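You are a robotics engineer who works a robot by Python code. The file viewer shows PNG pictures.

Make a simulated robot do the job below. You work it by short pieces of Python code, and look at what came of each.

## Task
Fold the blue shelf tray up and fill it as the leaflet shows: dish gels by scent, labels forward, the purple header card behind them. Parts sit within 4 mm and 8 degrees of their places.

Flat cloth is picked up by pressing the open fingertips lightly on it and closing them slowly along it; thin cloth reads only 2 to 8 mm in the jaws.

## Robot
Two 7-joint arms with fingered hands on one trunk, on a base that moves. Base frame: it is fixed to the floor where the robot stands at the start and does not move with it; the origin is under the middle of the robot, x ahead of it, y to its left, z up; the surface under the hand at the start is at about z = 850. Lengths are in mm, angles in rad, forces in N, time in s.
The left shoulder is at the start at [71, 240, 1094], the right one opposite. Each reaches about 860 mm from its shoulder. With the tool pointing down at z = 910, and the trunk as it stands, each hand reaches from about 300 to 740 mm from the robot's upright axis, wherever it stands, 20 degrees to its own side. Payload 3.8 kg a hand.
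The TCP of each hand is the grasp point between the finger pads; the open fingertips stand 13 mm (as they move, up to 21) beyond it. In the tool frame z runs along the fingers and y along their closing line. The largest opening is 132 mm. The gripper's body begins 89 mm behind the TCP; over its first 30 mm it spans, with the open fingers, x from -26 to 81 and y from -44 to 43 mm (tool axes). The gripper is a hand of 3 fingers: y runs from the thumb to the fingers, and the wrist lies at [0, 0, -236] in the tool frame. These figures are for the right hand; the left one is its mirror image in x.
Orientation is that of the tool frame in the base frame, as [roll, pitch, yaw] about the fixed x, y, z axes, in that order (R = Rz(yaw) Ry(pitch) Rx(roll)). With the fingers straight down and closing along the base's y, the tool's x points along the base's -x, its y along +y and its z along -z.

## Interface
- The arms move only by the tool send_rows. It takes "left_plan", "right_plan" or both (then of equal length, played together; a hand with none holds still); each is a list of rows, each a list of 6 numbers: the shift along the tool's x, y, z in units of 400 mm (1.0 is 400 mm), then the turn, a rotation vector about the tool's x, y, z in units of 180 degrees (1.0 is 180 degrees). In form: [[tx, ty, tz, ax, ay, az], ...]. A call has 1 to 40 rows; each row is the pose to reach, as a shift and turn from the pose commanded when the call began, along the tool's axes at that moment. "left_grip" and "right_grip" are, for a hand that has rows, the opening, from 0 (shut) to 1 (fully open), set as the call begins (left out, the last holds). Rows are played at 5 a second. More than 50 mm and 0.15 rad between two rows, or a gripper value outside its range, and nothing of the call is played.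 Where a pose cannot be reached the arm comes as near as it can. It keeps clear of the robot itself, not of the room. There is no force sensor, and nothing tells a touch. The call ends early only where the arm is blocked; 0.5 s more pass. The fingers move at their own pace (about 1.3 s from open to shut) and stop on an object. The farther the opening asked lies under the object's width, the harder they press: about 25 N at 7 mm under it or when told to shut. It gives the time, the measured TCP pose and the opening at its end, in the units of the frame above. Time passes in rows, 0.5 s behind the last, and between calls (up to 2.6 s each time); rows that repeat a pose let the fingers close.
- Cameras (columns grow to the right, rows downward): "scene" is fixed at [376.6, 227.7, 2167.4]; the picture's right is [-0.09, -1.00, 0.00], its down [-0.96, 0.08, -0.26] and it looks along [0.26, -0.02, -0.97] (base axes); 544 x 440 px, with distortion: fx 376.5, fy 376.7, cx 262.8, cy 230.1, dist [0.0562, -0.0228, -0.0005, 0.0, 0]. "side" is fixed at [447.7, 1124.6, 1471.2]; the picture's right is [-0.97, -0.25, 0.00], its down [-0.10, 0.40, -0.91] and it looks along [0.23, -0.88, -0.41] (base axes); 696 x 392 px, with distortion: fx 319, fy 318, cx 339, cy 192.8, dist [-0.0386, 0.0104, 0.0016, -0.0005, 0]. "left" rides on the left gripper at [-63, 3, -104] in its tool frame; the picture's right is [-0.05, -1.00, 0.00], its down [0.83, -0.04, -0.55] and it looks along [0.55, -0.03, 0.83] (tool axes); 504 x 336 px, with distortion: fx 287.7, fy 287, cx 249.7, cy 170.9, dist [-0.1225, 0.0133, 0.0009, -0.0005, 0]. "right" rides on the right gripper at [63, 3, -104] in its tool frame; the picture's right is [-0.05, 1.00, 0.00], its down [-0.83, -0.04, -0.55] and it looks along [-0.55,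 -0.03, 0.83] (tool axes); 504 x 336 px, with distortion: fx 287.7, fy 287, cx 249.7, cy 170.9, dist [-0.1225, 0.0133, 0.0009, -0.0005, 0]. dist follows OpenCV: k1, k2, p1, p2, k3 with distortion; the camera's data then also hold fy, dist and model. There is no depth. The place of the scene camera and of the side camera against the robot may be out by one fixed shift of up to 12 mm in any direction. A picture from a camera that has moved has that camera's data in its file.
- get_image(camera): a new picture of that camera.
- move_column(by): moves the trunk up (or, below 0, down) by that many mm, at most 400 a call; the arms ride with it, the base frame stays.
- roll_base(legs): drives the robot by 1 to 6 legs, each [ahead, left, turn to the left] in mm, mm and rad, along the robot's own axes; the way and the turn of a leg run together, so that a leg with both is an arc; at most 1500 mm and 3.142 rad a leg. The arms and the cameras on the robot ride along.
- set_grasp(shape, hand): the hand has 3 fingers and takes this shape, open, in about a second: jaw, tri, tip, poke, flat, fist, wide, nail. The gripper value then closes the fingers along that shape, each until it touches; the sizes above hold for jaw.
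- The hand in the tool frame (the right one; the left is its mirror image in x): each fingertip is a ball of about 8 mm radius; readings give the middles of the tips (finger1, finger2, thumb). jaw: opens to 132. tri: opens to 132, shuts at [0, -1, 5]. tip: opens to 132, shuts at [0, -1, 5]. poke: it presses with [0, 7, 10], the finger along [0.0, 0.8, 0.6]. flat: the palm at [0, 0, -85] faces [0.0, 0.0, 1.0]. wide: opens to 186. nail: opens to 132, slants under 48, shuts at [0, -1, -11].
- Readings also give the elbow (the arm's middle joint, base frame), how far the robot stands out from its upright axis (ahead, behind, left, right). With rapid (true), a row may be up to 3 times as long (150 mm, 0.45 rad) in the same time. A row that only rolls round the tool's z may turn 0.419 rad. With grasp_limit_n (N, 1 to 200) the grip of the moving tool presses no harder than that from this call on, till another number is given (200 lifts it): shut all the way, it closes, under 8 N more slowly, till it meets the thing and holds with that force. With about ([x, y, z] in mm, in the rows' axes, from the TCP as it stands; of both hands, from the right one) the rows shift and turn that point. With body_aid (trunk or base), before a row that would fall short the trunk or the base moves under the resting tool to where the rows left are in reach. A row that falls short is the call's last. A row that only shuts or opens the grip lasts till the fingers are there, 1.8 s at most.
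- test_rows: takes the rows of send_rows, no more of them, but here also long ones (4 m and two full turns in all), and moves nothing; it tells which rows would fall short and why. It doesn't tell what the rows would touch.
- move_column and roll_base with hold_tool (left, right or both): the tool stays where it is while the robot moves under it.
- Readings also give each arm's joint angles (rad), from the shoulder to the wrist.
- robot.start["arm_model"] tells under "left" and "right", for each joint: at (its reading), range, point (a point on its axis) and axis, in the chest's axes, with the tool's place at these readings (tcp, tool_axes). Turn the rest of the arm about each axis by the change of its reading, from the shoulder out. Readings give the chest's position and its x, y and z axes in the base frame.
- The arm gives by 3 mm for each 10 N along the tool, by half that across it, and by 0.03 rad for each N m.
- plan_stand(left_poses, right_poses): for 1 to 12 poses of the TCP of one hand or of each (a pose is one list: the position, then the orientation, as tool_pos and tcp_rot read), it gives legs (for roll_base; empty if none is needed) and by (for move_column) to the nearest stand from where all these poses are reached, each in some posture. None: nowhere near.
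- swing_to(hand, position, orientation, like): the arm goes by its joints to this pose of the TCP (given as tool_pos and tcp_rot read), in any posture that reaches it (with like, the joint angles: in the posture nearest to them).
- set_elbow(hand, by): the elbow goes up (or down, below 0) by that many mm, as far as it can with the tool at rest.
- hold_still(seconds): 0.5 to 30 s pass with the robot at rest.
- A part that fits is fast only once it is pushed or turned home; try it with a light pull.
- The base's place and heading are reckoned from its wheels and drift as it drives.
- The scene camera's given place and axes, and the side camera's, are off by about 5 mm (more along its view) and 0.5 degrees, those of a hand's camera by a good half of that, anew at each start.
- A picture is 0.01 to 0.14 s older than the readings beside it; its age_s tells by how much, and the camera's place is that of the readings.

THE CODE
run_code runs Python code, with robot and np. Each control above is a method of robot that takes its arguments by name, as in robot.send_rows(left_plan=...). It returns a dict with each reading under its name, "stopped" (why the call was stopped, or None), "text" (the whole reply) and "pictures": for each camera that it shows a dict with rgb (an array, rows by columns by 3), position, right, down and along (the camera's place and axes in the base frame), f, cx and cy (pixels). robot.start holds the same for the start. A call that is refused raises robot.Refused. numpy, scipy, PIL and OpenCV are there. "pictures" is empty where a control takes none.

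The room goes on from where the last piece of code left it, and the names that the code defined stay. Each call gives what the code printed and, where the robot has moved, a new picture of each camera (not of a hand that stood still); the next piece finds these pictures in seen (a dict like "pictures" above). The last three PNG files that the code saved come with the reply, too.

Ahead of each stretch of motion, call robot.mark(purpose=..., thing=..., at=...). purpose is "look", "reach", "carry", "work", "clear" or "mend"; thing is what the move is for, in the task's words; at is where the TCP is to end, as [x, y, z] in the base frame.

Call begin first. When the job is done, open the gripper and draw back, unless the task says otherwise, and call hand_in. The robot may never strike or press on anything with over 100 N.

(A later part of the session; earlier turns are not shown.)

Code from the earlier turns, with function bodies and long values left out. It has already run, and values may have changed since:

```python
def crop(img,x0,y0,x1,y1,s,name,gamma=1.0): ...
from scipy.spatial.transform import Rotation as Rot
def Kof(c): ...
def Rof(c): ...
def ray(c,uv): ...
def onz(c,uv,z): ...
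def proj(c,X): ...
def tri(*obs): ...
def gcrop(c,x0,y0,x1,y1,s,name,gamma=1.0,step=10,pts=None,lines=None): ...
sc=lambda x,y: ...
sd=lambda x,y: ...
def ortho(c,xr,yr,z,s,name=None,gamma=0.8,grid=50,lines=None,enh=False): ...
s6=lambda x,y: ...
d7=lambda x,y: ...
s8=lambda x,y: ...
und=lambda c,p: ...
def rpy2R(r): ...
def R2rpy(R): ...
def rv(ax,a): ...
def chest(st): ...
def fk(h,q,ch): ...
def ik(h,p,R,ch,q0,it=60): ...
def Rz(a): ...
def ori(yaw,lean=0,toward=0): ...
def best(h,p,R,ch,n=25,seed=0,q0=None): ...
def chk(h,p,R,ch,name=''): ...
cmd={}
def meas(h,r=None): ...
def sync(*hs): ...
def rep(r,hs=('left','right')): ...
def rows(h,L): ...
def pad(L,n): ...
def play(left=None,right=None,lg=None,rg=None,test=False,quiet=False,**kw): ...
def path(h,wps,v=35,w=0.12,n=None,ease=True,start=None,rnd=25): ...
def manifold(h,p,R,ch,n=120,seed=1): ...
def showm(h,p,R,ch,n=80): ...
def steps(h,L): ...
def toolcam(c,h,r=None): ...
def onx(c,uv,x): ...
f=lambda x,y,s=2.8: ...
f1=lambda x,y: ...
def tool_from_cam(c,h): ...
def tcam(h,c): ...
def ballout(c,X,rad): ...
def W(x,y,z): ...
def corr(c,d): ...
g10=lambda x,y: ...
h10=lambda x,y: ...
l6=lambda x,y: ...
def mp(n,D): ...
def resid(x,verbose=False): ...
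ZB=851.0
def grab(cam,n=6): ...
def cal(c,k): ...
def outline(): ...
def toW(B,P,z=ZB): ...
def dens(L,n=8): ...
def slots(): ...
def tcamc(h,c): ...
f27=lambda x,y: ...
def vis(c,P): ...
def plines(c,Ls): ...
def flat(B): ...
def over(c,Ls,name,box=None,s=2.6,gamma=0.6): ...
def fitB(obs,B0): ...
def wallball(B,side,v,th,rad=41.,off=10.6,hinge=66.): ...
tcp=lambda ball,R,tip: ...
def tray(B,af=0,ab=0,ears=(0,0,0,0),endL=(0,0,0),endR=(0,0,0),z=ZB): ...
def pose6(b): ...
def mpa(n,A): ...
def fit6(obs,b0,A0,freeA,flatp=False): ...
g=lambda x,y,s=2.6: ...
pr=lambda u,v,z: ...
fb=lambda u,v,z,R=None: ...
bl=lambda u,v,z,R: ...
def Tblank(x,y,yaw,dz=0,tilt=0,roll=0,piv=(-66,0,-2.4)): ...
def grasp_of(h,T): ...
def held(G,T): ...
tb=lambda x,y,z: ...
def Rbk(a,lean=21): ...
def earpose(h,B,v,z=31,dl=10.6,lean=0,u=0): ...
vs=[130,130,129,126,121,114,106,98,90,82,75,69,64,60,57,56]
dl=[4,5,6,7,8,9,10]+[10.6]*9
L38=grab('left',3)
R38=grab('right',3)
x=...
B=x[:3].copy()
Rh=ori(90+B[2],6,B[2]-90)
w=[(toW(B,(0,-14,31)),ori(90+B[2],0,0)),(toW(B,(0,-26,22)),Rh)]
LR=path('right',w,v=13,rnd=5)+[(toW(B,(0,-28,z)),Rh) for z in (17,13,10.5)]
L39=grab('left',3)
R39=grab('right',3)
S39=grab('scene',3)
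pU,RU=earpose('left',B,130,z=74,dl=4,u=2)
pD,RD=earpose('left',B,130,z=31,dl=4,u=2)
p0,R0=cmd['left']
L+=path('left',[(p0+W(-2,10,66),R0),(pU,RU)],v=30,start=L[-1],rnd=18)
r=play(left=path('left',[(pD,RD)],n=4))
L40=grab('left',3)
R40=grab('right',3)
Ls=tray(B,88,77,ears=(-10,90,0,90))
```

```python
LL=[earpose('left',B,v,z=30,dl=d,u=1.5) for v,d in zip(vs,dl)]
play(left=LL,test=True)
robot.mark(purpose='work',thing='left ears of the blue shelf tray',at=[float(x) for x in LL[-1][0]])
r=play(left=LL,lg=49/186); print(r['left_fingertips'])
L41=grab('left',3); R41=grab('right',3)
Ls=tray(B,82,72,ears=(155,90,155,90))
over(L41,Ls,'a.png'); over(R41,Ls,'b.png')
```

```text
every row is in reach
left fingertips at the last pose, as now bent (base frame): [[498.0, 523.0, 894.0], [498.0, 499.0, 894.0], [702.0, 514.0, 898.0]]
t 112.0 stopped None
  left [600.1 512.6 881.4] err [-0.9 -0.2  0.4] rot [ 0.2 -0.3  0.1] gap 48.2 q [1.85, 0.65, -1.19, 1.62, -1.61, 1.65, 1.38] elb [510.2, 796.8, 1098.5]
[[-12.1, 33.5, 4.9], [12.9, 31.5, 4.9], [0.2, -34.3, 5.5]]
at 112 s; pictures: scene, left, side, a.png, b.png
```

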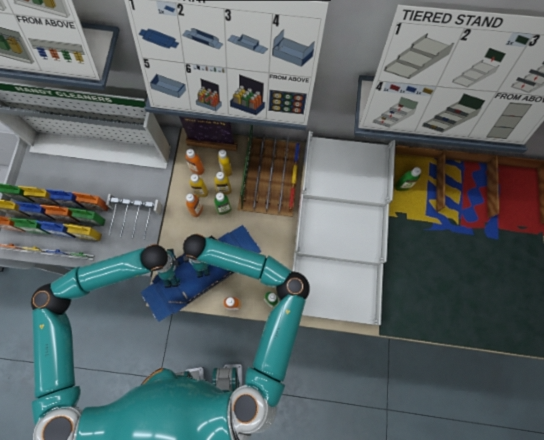

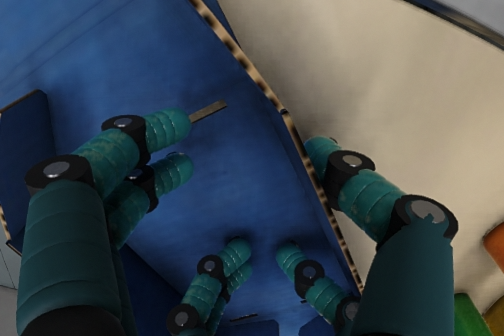

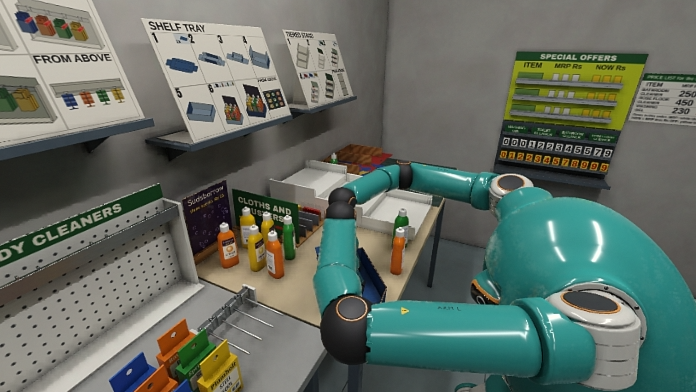

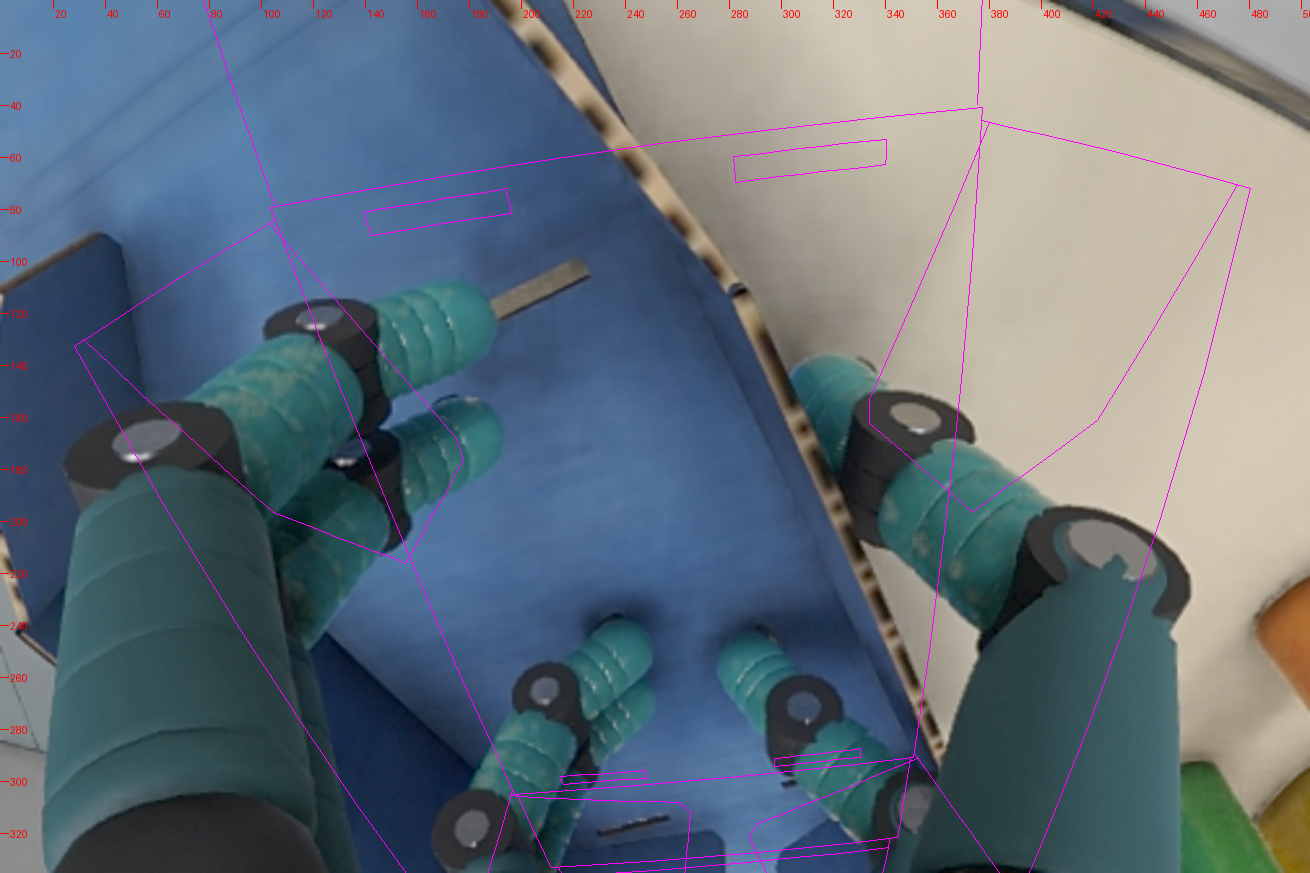

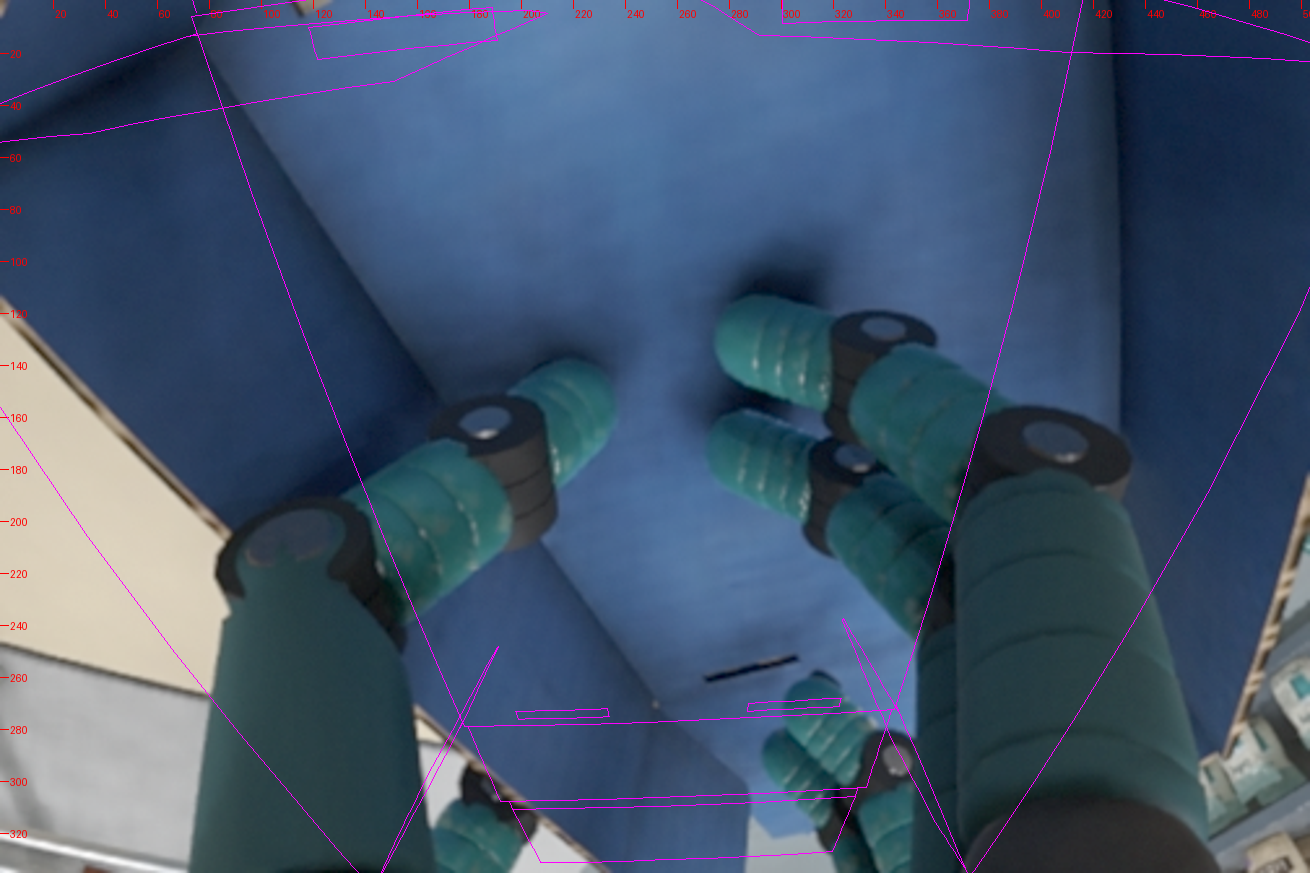

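```python
x=fit6([(L41,{'sBLo':g(586,270),'sFRi':g(667,820),'sFRo':g(598,833),'wBL':g(730,293),'wFL':g(30,630)}),(R41,{'sBLo':g(706,679),'sBLi':g(797,659)})],[600,450,30,ZB,0,0],{'F':82,'B':80},['F','B'],flatp=True)
B=x[:3].copy()
Ls=tray(B,x[6],x[7],ears=(60,90,10,90))
S41=grab('scene',4); D41=grab('side',3)
over(L41,Ls,'a.png'); over(R41,Ls,'b.png'); ortho(S41,(380,860),(180,720),ZB,2.2,'c.png',lines=Ls)
```

```text
fit [590.4, 421.5, 29.8, 851.0, -0.0, 0.0, 92.6, 80.6] rms 0.94
at 112 s; pictures: a.png, b.png, c.png
```

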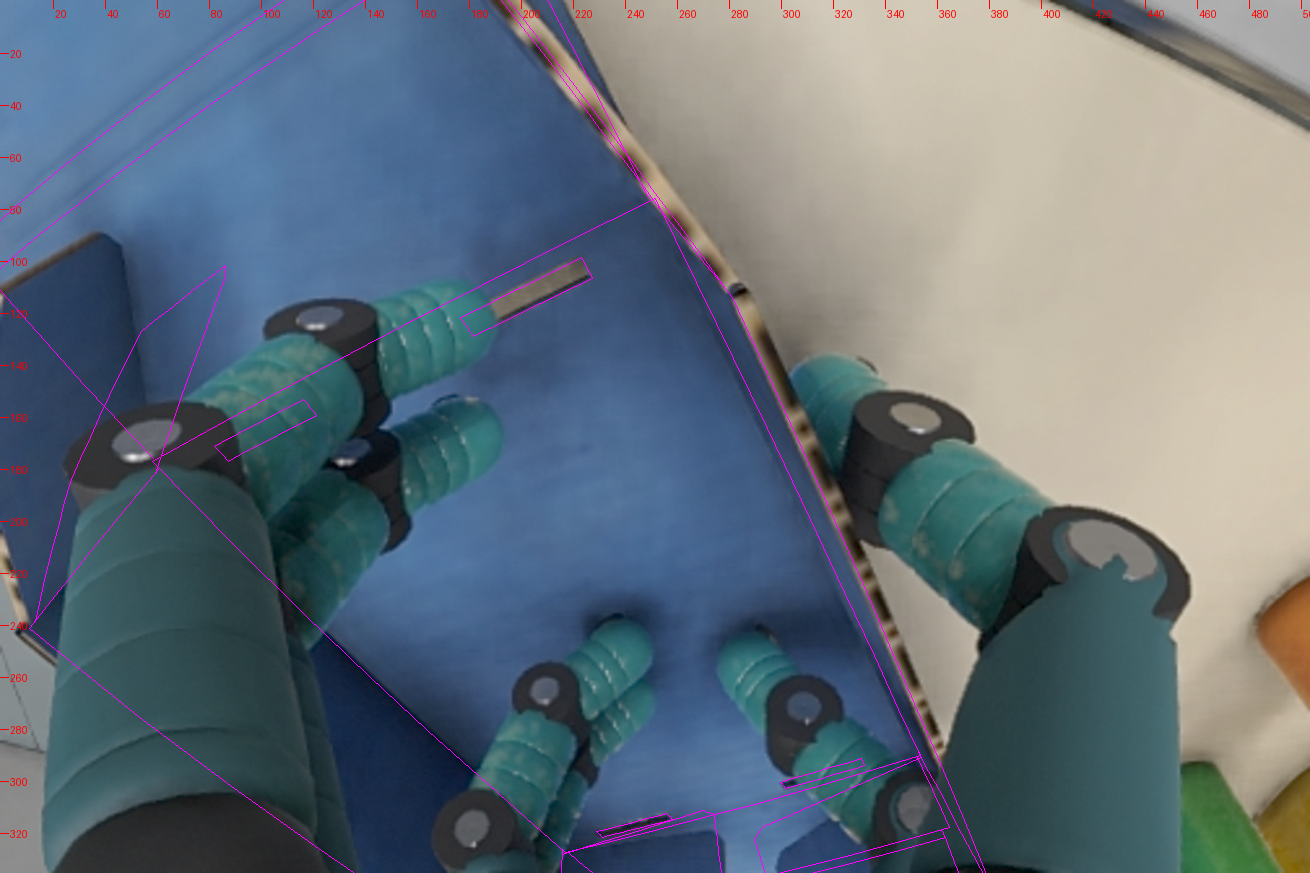

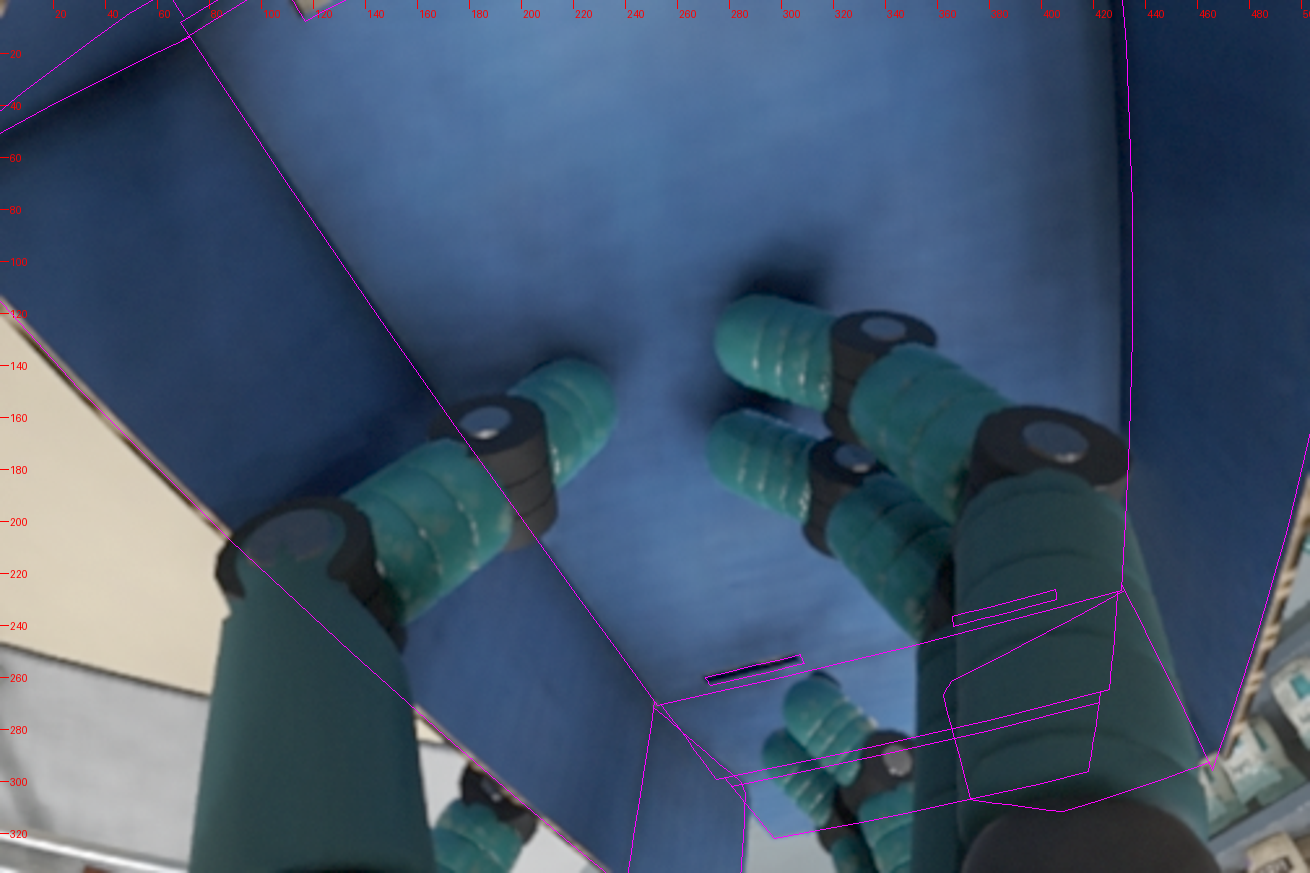

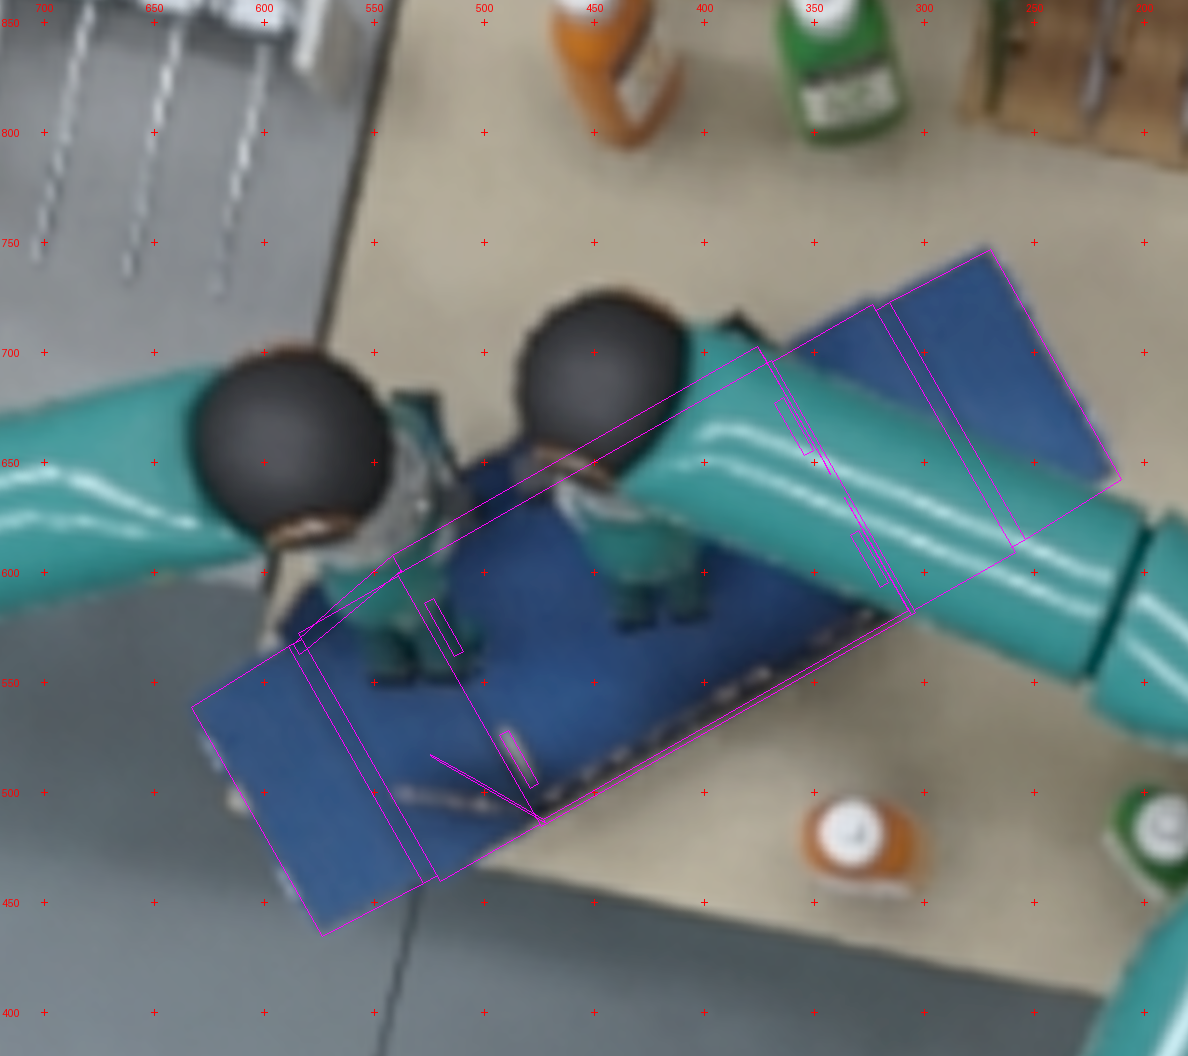

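```python
print(r['text']); print(cmd['right'][0])
gcrop(L41,130,0,340,200,6,'a.png',0.5,step=20)
gcrop(R41,200,230,360,336,8,'b.png',0.5,step=20)
gcrop(L40,330,70,450,210,8,'c.png',0.45,step=20)
```

```text
time_s: 112.0
left_tool_pos: [600.1, 512.6, 881.4]
left_tcp_rot: [-3.136, 0.003, -1.558]
left_finger_gap: 48.2
left_shape: wide
left_fingertips: [[-12.1, 33.5, 4.9], [12.9, 31.5, 4.9], [0.2, -34.3, 5.5]]
left_joint angles: [1.85, 0.649, -1.189, 1.623, -1.614, 1.648, 1.375]
left_elbow: [510.2, 796.8, 1098.5]
right_tool_pos: [615.8, 422.1, 867.5]
right_tcp_rot: [3.134, 0.099, -1.376]
right_finger_gap: 16.3
right_shape: wide
right_fingertips: [[11.8, 17.4, 4.7], [-12.0, 15.0, 5.1], [0.3, -16.5, 3.8]]
right_joint angles: [1.74, 0.908, -1.157, 1.714, 1.587, -1.538, -2.15]
right_elbow: [484.7, 136.7, 1092.5]
left joints allow a turn about the tool's z of: [4.363, -1.571]
trunk travel left (down, up): [-400.0, 81.0]
robot x, y, heading: [111.7, 508.4, -0.002]
stands out: [568.0, 280.0, 347.0, 437.0]
chest position: [143.8, 507.2, 1102.1]
chest axes: [[0.9157, 0.0025, -0.4019], [-0.0026, 1.0, 0.0002], [0.4019, 0.0009, 0.9157]]
[616.  424.1 861.5]
at 112 s; pictures: a.png, b.png, c.png
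```

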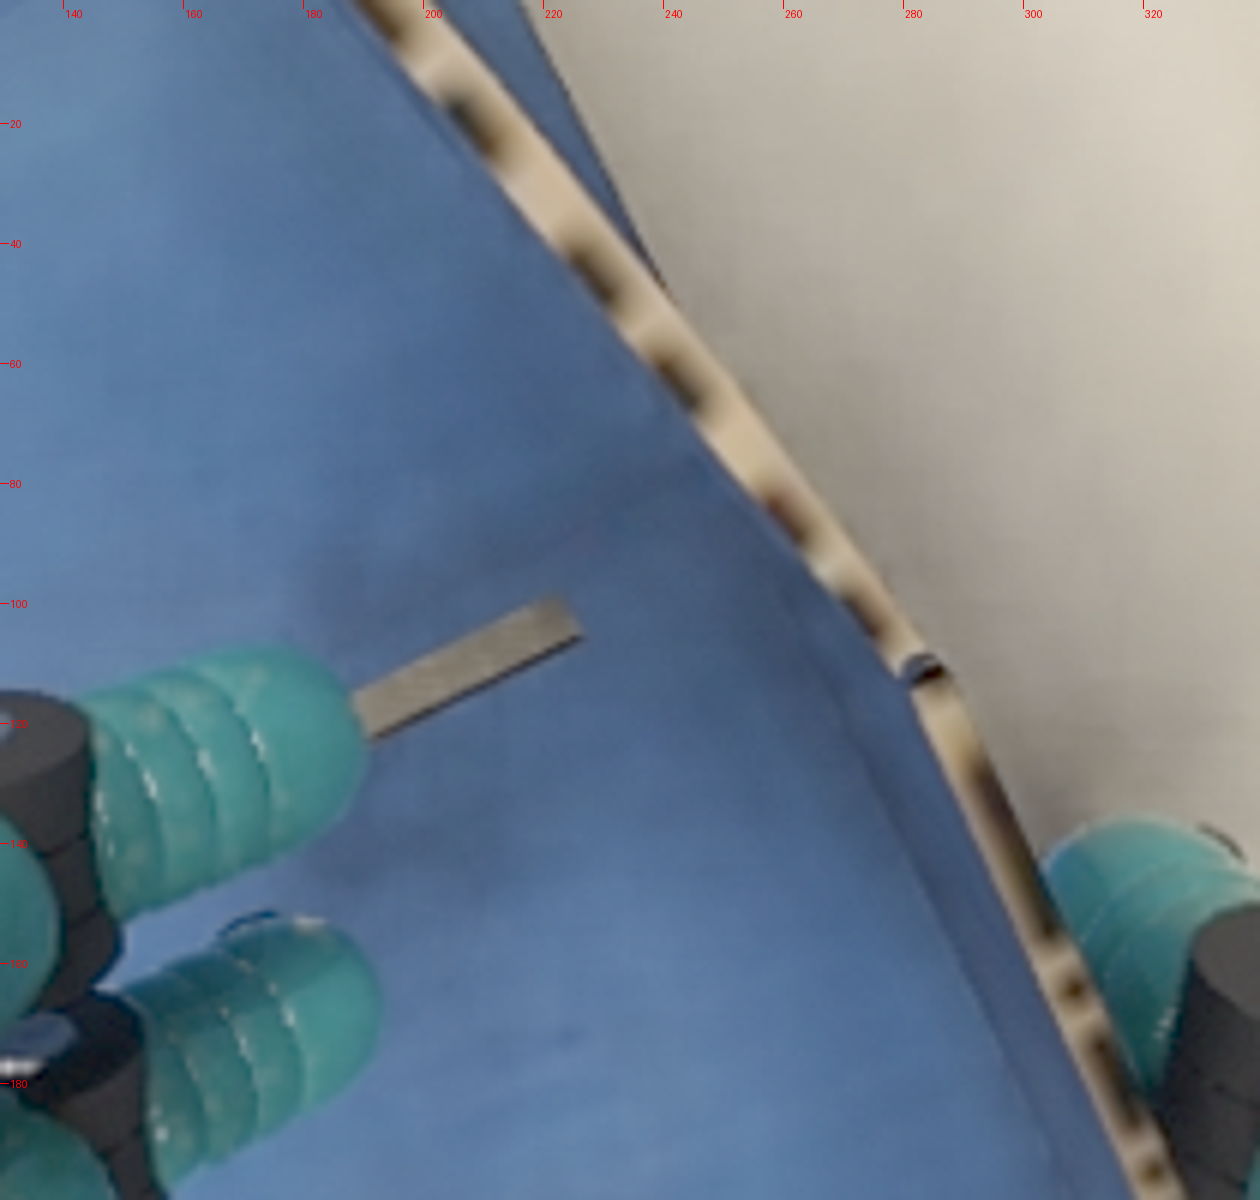

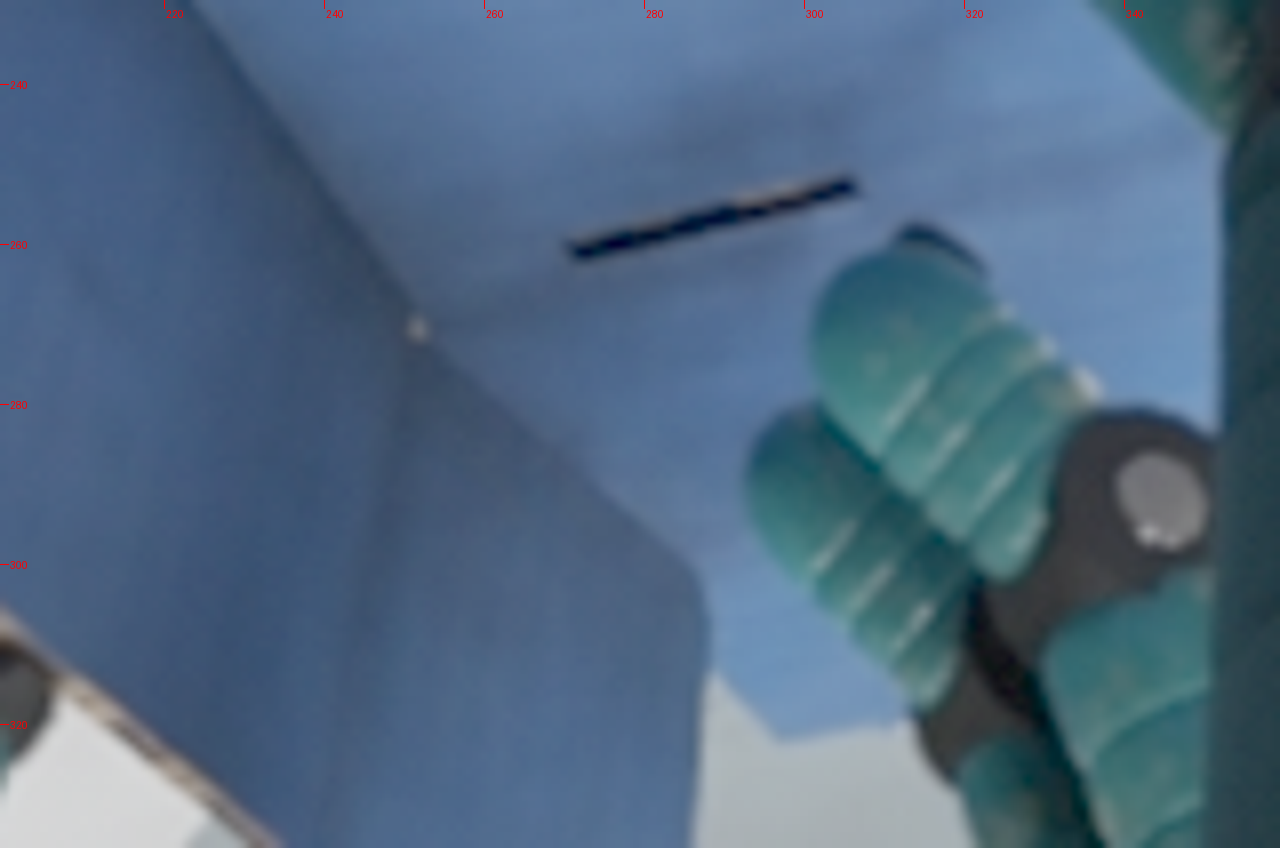

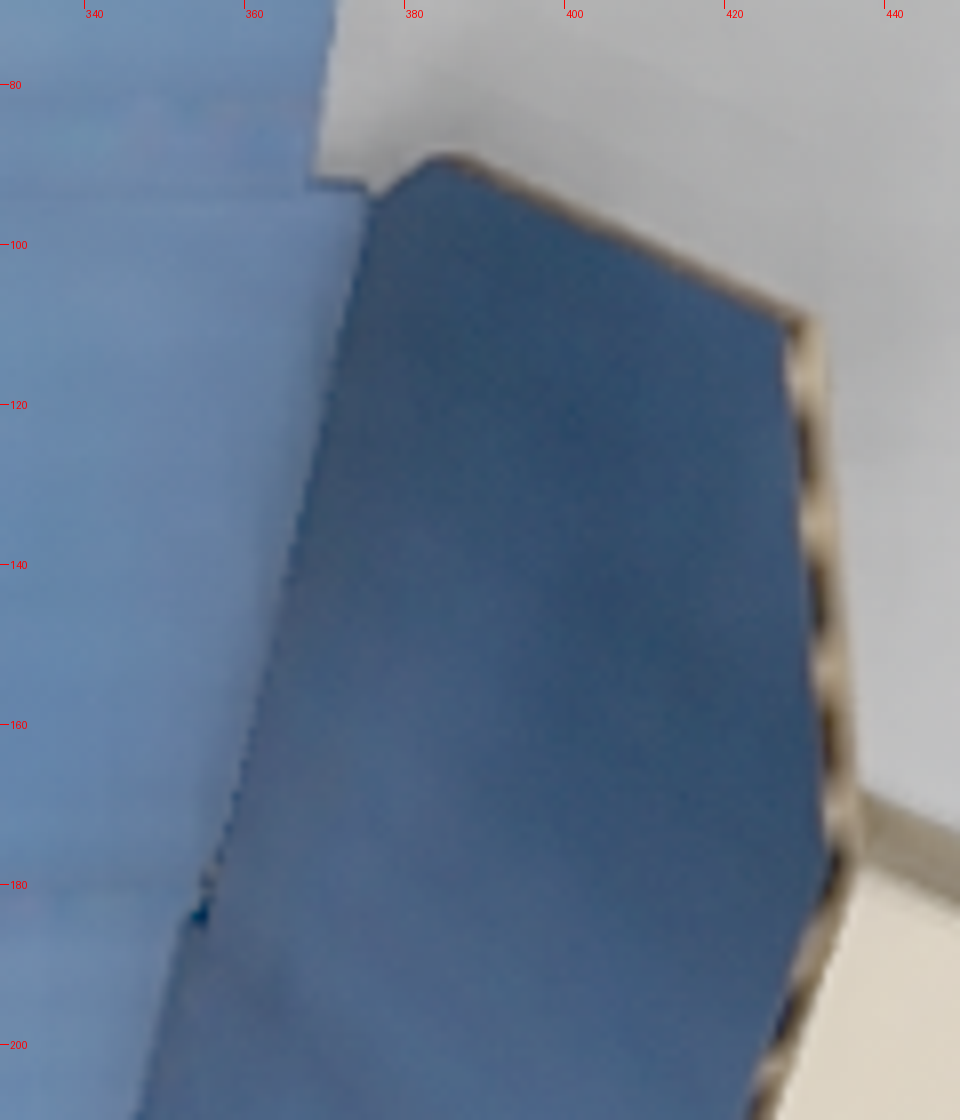

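```python
Rp=ori(90+B[2],8,90+B[2]); pinJ=W(0,-0.5,5)
p=tcp(toW(B,(71.5,58,26)),Rp,pinJ)
robot.mark(purpose='mend',thing='blue shelf tray',at=[float(x) for x in p])
L=path('left',[(p,Rp)],v=12,w=0.13); print(len(L),steps('left',L))
for q,Rq in L: print((q+Rq@W(0,-34,5)-W(B[0],B[1],ZB))@Rz(B[2]),end=' ')
play(left=L,test=True)
r=play(left=L,quiet=True)
r=play(left=[cmd['left']],lg=0); print(r['left_fingertips'])
Bn=np.array([592,455,16.])
G=grasp_of('left',Tblank(*B))
n=9; ss=(1-np.cos(np.pi*np.arange(1,n+1)/n))/2
pr0=(cmd['right'][0]-W(B[0],B[1],ZB))@Rz(B[2]); print(pr0)
Rr0=cmd['right'][1]; Rr1=ori(90+Bn[2],6,Bn[2]-90)
def slerp(A,C,s): return A@Rot.from_rotvec(s*Rot.from_matrix(A.T@C).as_rotvec()).as_matrix()
LL=[cmd['left']]*2+[held(G,Tblank(*(B+s*(Bn-B)))) for s in ss]
LR=[(toW(B,(pr0[0],pr0[1],z)),Rr0) for z in (16,21)]+[(toW(B+s*(Bn-B),(pr0[0]*(1-s),pr0[1]*(1-s)-30*s,22)),slerp(Rr0,Rr1,s)) for s in ss]+[(toW(Bn,(0,-30,z)),Rr1) for z in (16,11,6.5)]
print(steps('left',LL),steps('right',LR))
robot.mark(purpose='mend',thing='blue shelf tray',at=[float(x) for x in LL[-1][0]])
r=play(left=LL,right=LR)
B=Bn.copy()
L42=grab('left',3); R42=grab('right',3)
Ls=tray(B,90,81,ears=(38,95,10,88))
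over(L42,Ls,'a.png'); over(R42,Ls,'b.png')
```

```text
6 (np.float64(5.5135635781518175), 0.12911394609589463)
[86.6 57.3 25.2] [91.1 57.3 25.5] [96.4 57.5 25.8] [101.2  57.7  26. ] [104.   57.9  26. ] [105.  58.  26.] every row is in reach
left fingertips at the last pose, as now bent (base frame): [[588.0, 501.0, 876.0], [601.0, 481.0, 879.0], [652.0, 524.0, 878.0]]
t 116.8 stopped None
  left [621.8 506.3 881.5] err [-1.1 -1.5 -0.5] rot [-0.   0.   0.1] gap 1.3 q [1.8, 0.69, -1.14, 1.64, -1.68, 1.54, 1.84] elb [502.2, 815.6, 1085.5]
[[-11.5, 3.7, 3.8], [12.6, 4.2, 5.0], [0.2, -10.0, 4.0]]
[ 23.5 -10.5  10.5]
(np.float64(5.465399620964004), 0.0417779040742609) (np.float64(6.0), 0.014371902872759945)
t 120.1 stopped None
  left [641.8 528.5 881.8] err [-2.3 -2.5 -0.2] rot [-0.1 -0.2  0.3] gap 1.1 q [1.78, 0.73, -1.13, 1.58, -1.64, 1.54, 1.49] elb [500.8, 828.5, 1085.3]
  right [601.6 427.8 867.5] err [ 1.3  1.6 10. ] rot [-0.3 -0.3 -0.4] gap 17.6 q [1.73, 0.92, -1.15, 1.78, 1.58, -1.54, -2.17] elb [481.7, 132.2, 1088.1]
at 120 s; pictures: scene, right, left, side, a.png, b.png
```

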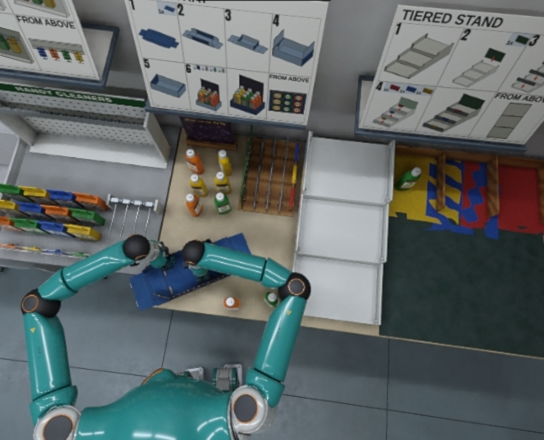

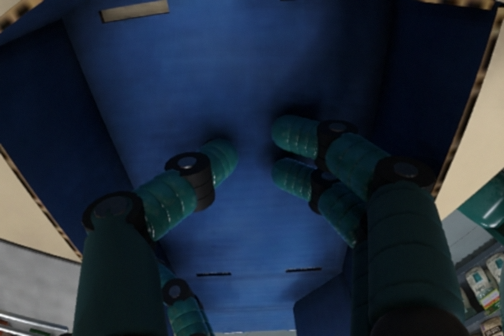

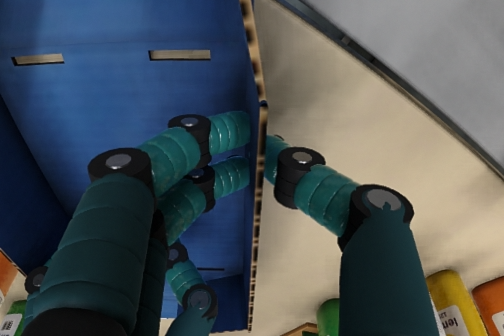

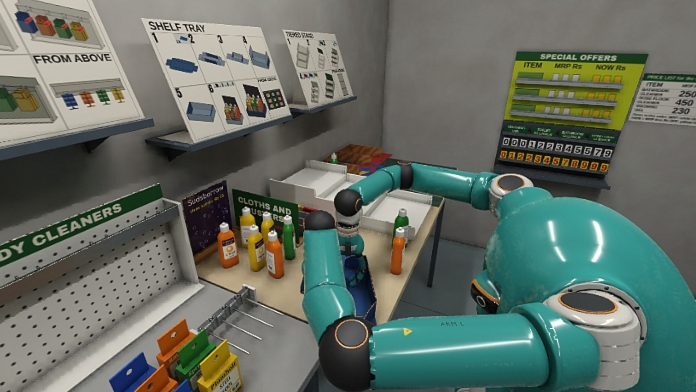

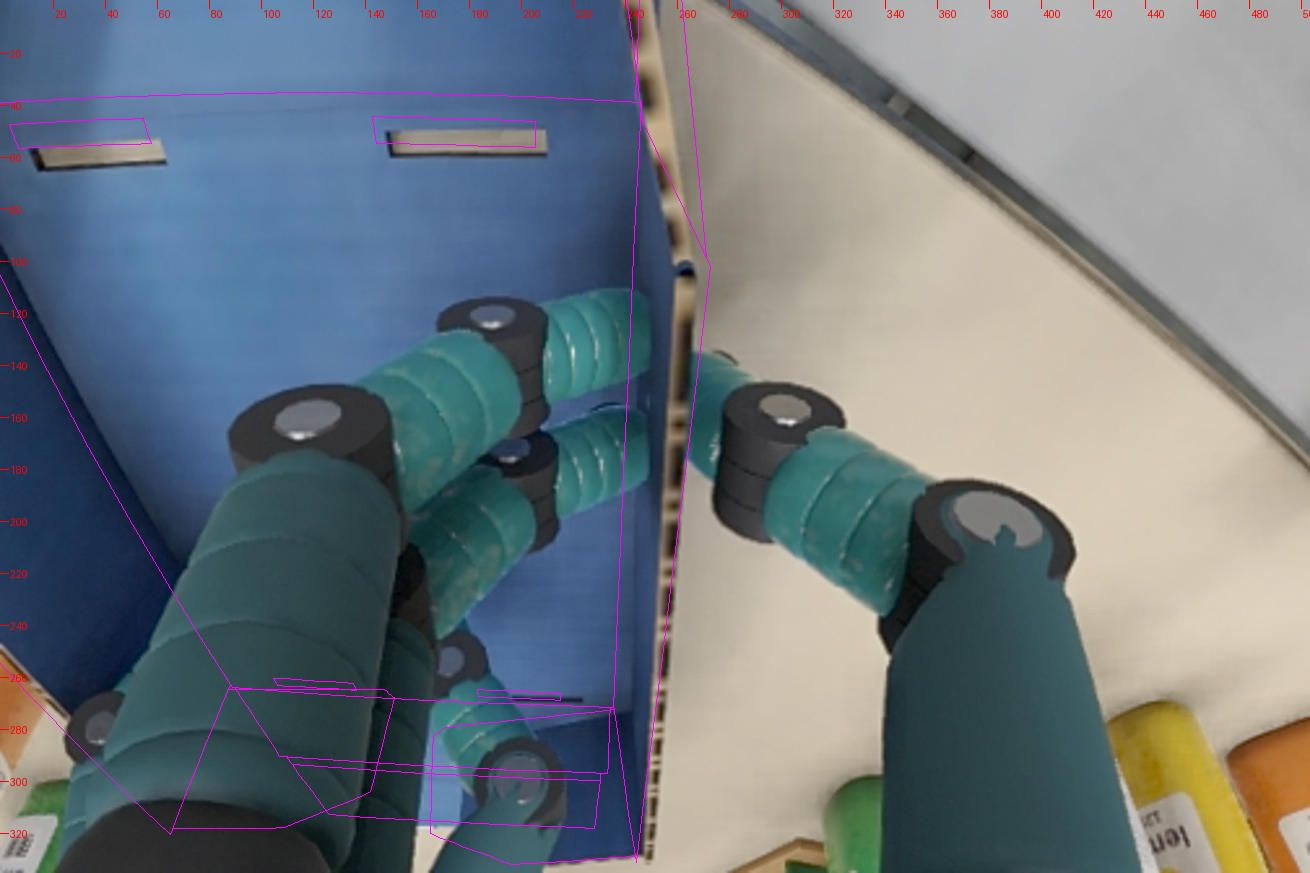

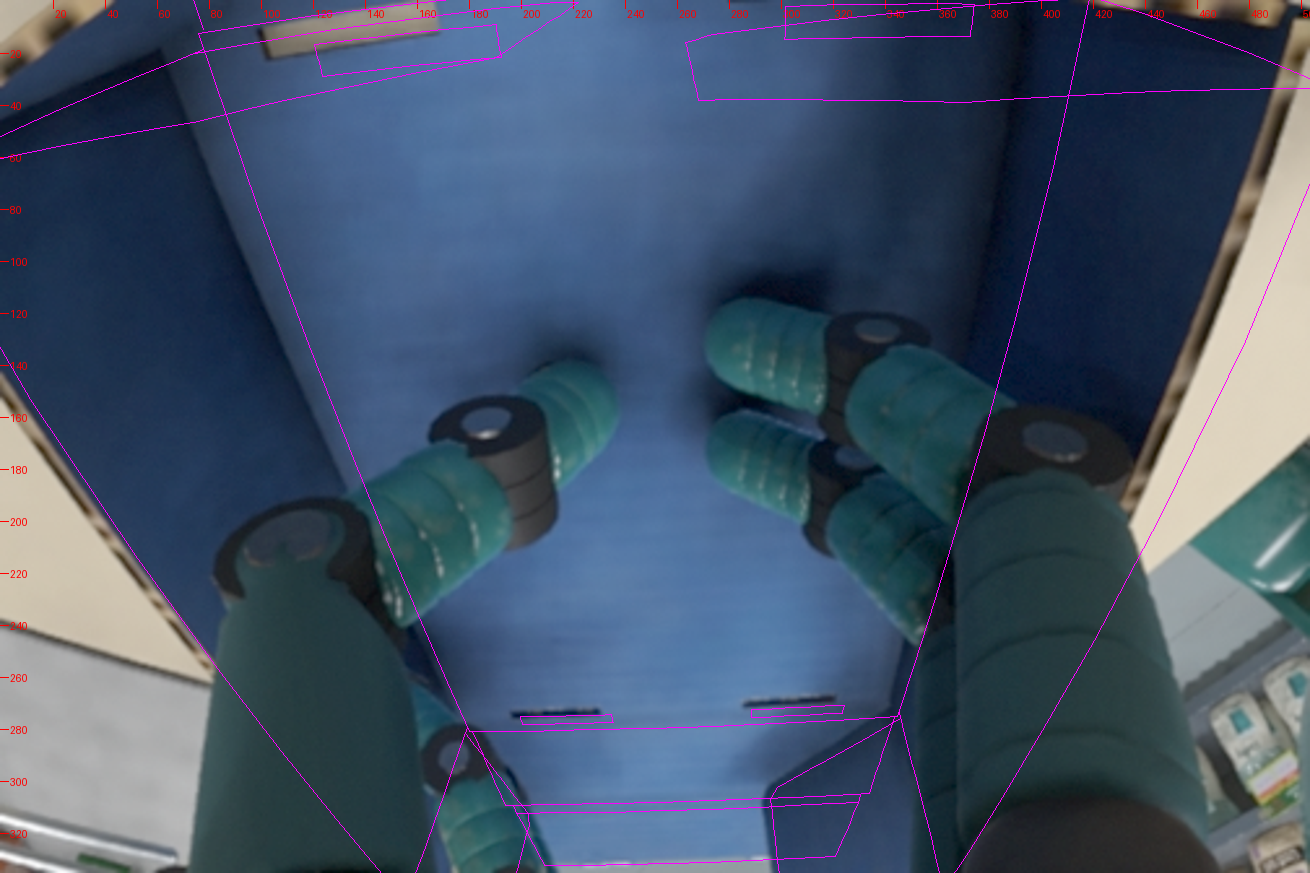

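```python
x=fit6([(L42,{'sBLo':g(546,142),'sBLi':g(388,143),'sFLi':g(164,152),'sFLo':g(35,159),'sBRo':g(582,700),'wBL':g(676,275)}),(R42,{'sBLo':g(512,715),'sBLi':g(600,712),'sFLi':g(743,704),'sFLo':g(834,698),'sBRo':g(263,43)})],[*B,ZB,0,0],{'F':90,'B':85},['B'],flatp=True)
B=x[:3].copy()
pU,RU=earpose('left',B,136,z=72,dl=4,u=8)
pD,RD=earpose('left',B,136,z=23,dl=4,u=8)
robot.mark(purpose='reach',thing='left ears of the blue shelf tray',at=[float(x) for x in pD])
p0,R0=cmd['left']
L=[(p0,R0),(p0+W(0,0,3),R0)]; L+=path('left',[(p0+W(-4,8,46),R0),(pU+W(0,0,5),RU),(pD,RD)],v=24,start=L[-1],rnd=10); print(len(L),steps('left',L))
for q,Rq in L: print((q-W(B[0],B[1],ZB))@Rz(B[2]),end=' ')
r=play(left=L,lg=138/186)
L43=grab('left',3)
Ls=tray(B,90,83,ears=(38,95,10,88))
over(L43,Ls,'a.png')
```

```text
fit [597.8, 453.0, 17.7, 851.0, -0.0, 0.0, 87.4] rms 1.18
12 (np.float64(23.568735873068842), 0.036702723960569256)
[67.8 60.2 31. ] [67.8 60.2 34. ] [67.5 62.1 43.4] [66.9 66.  62.2] [60.9 75.9 76.9] [46.3 94.3 77. ] [ 31.6 112.8  77. ] [ 17.  131.2  77. ] [  8.4 142.   67.2] [  8.4 142.   43.7] [  8.4 142.   28.6] [  8.4 142.   23. ] t 125.2 stopped None
  left [562.7 590.9 875.7] err [0.1 0.  1.7] rot [ 0.2 -0.2  0.1] gap 134.1 q [1.74, 0.89, -1.14, 1.93, -1.61, 1.65, 1.65] elb [486.7, 878.0, 1089.3]
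at 125 s; pictures: scene, left, side, a.png
```

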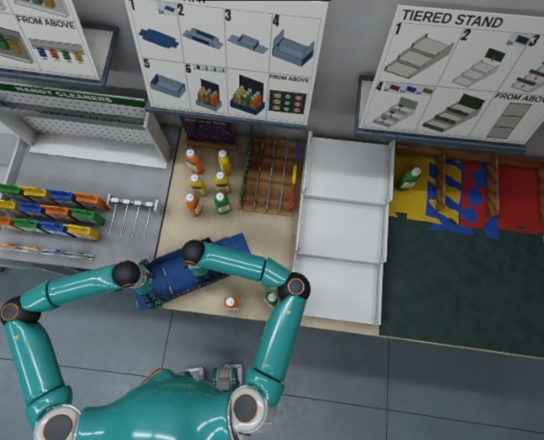

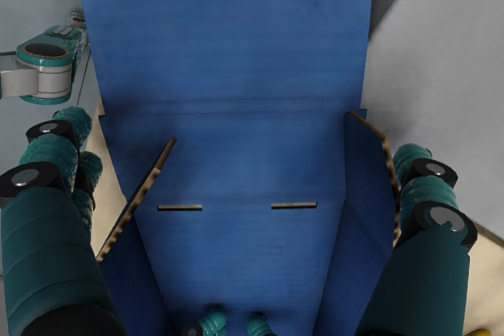

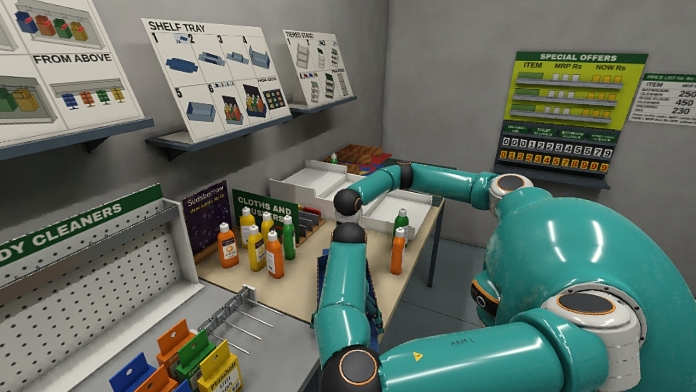

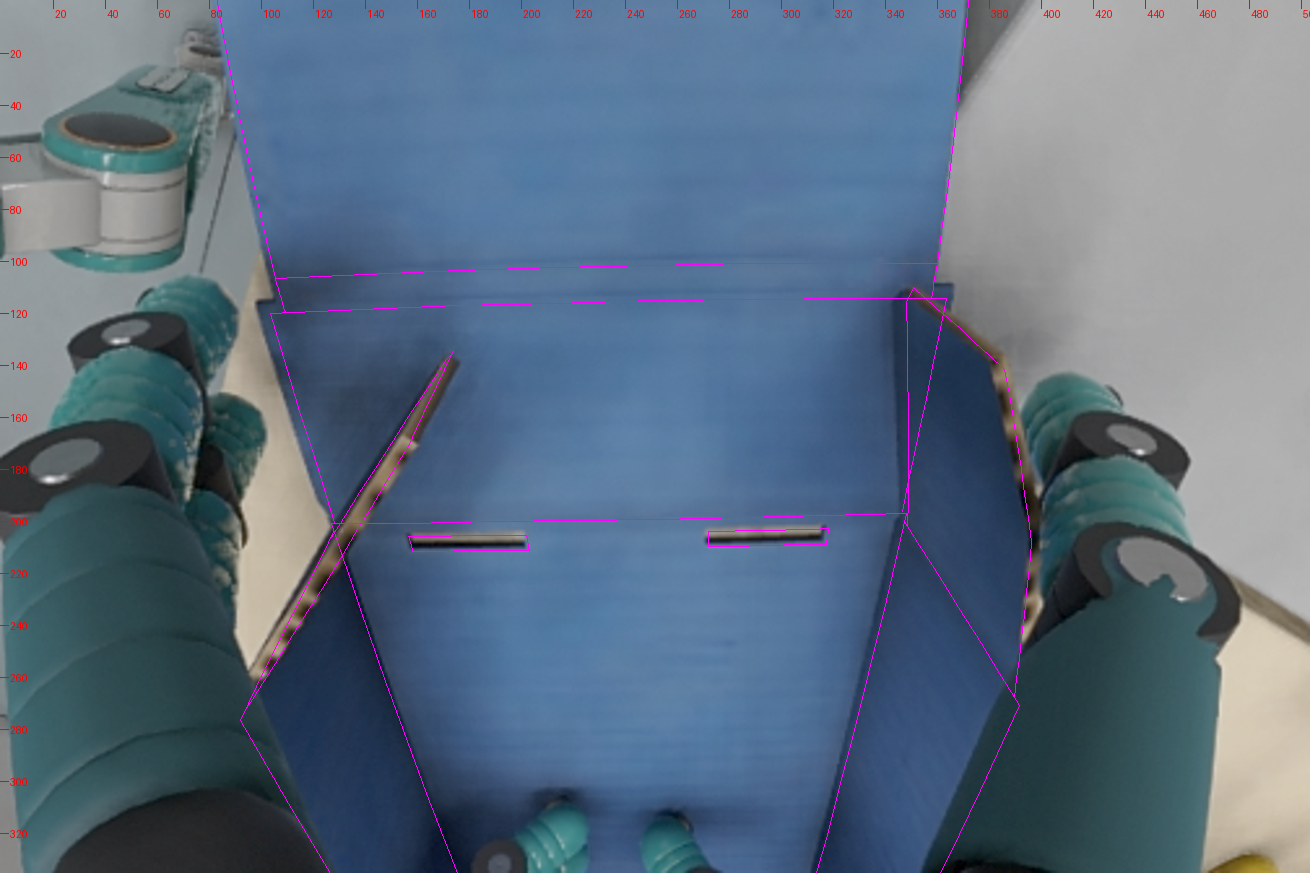

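```python
LL=[earpose('left',B,v,z=22,dl=d,u=u) for v,d,u in zip((136,136,135,134,133,132,131,130,130),(4,4.5,5,6,7,8,9,10,10.6),(8,8,8,7,6,5,4,3,2))]
robot.mark(purpose='work',thing='left ears of the blue shelf tray',at=[float(x) for x in LL[-1][0]])
r=play(left=LL,lg=49/186,grasp_limit_n=7); print(r['left_fingertips'])
L44=grab('left',3)
Ls=tray(B,90,85,ears=(58,95,58,88))
over(L44,Ls,'a.png')
```

```text
t 127.5 stopped None
  left [559.1 582.9 874.5] err [-0.3 -0.5  1.5] rot [-0.1 -0.2  0.2] gap 57.7 q [1.74, 0.87, -1.14, 1.93, -1.61, 1.65, 1.55] elb [486.4, 873.1, 1088.4]
[[-12.2, 25.1, 3.6], [12.3, 25.8, 4.6], [-0.1, -47.5, 5.8]]
at 128 s; pictures: scene, left, side, a.png
```

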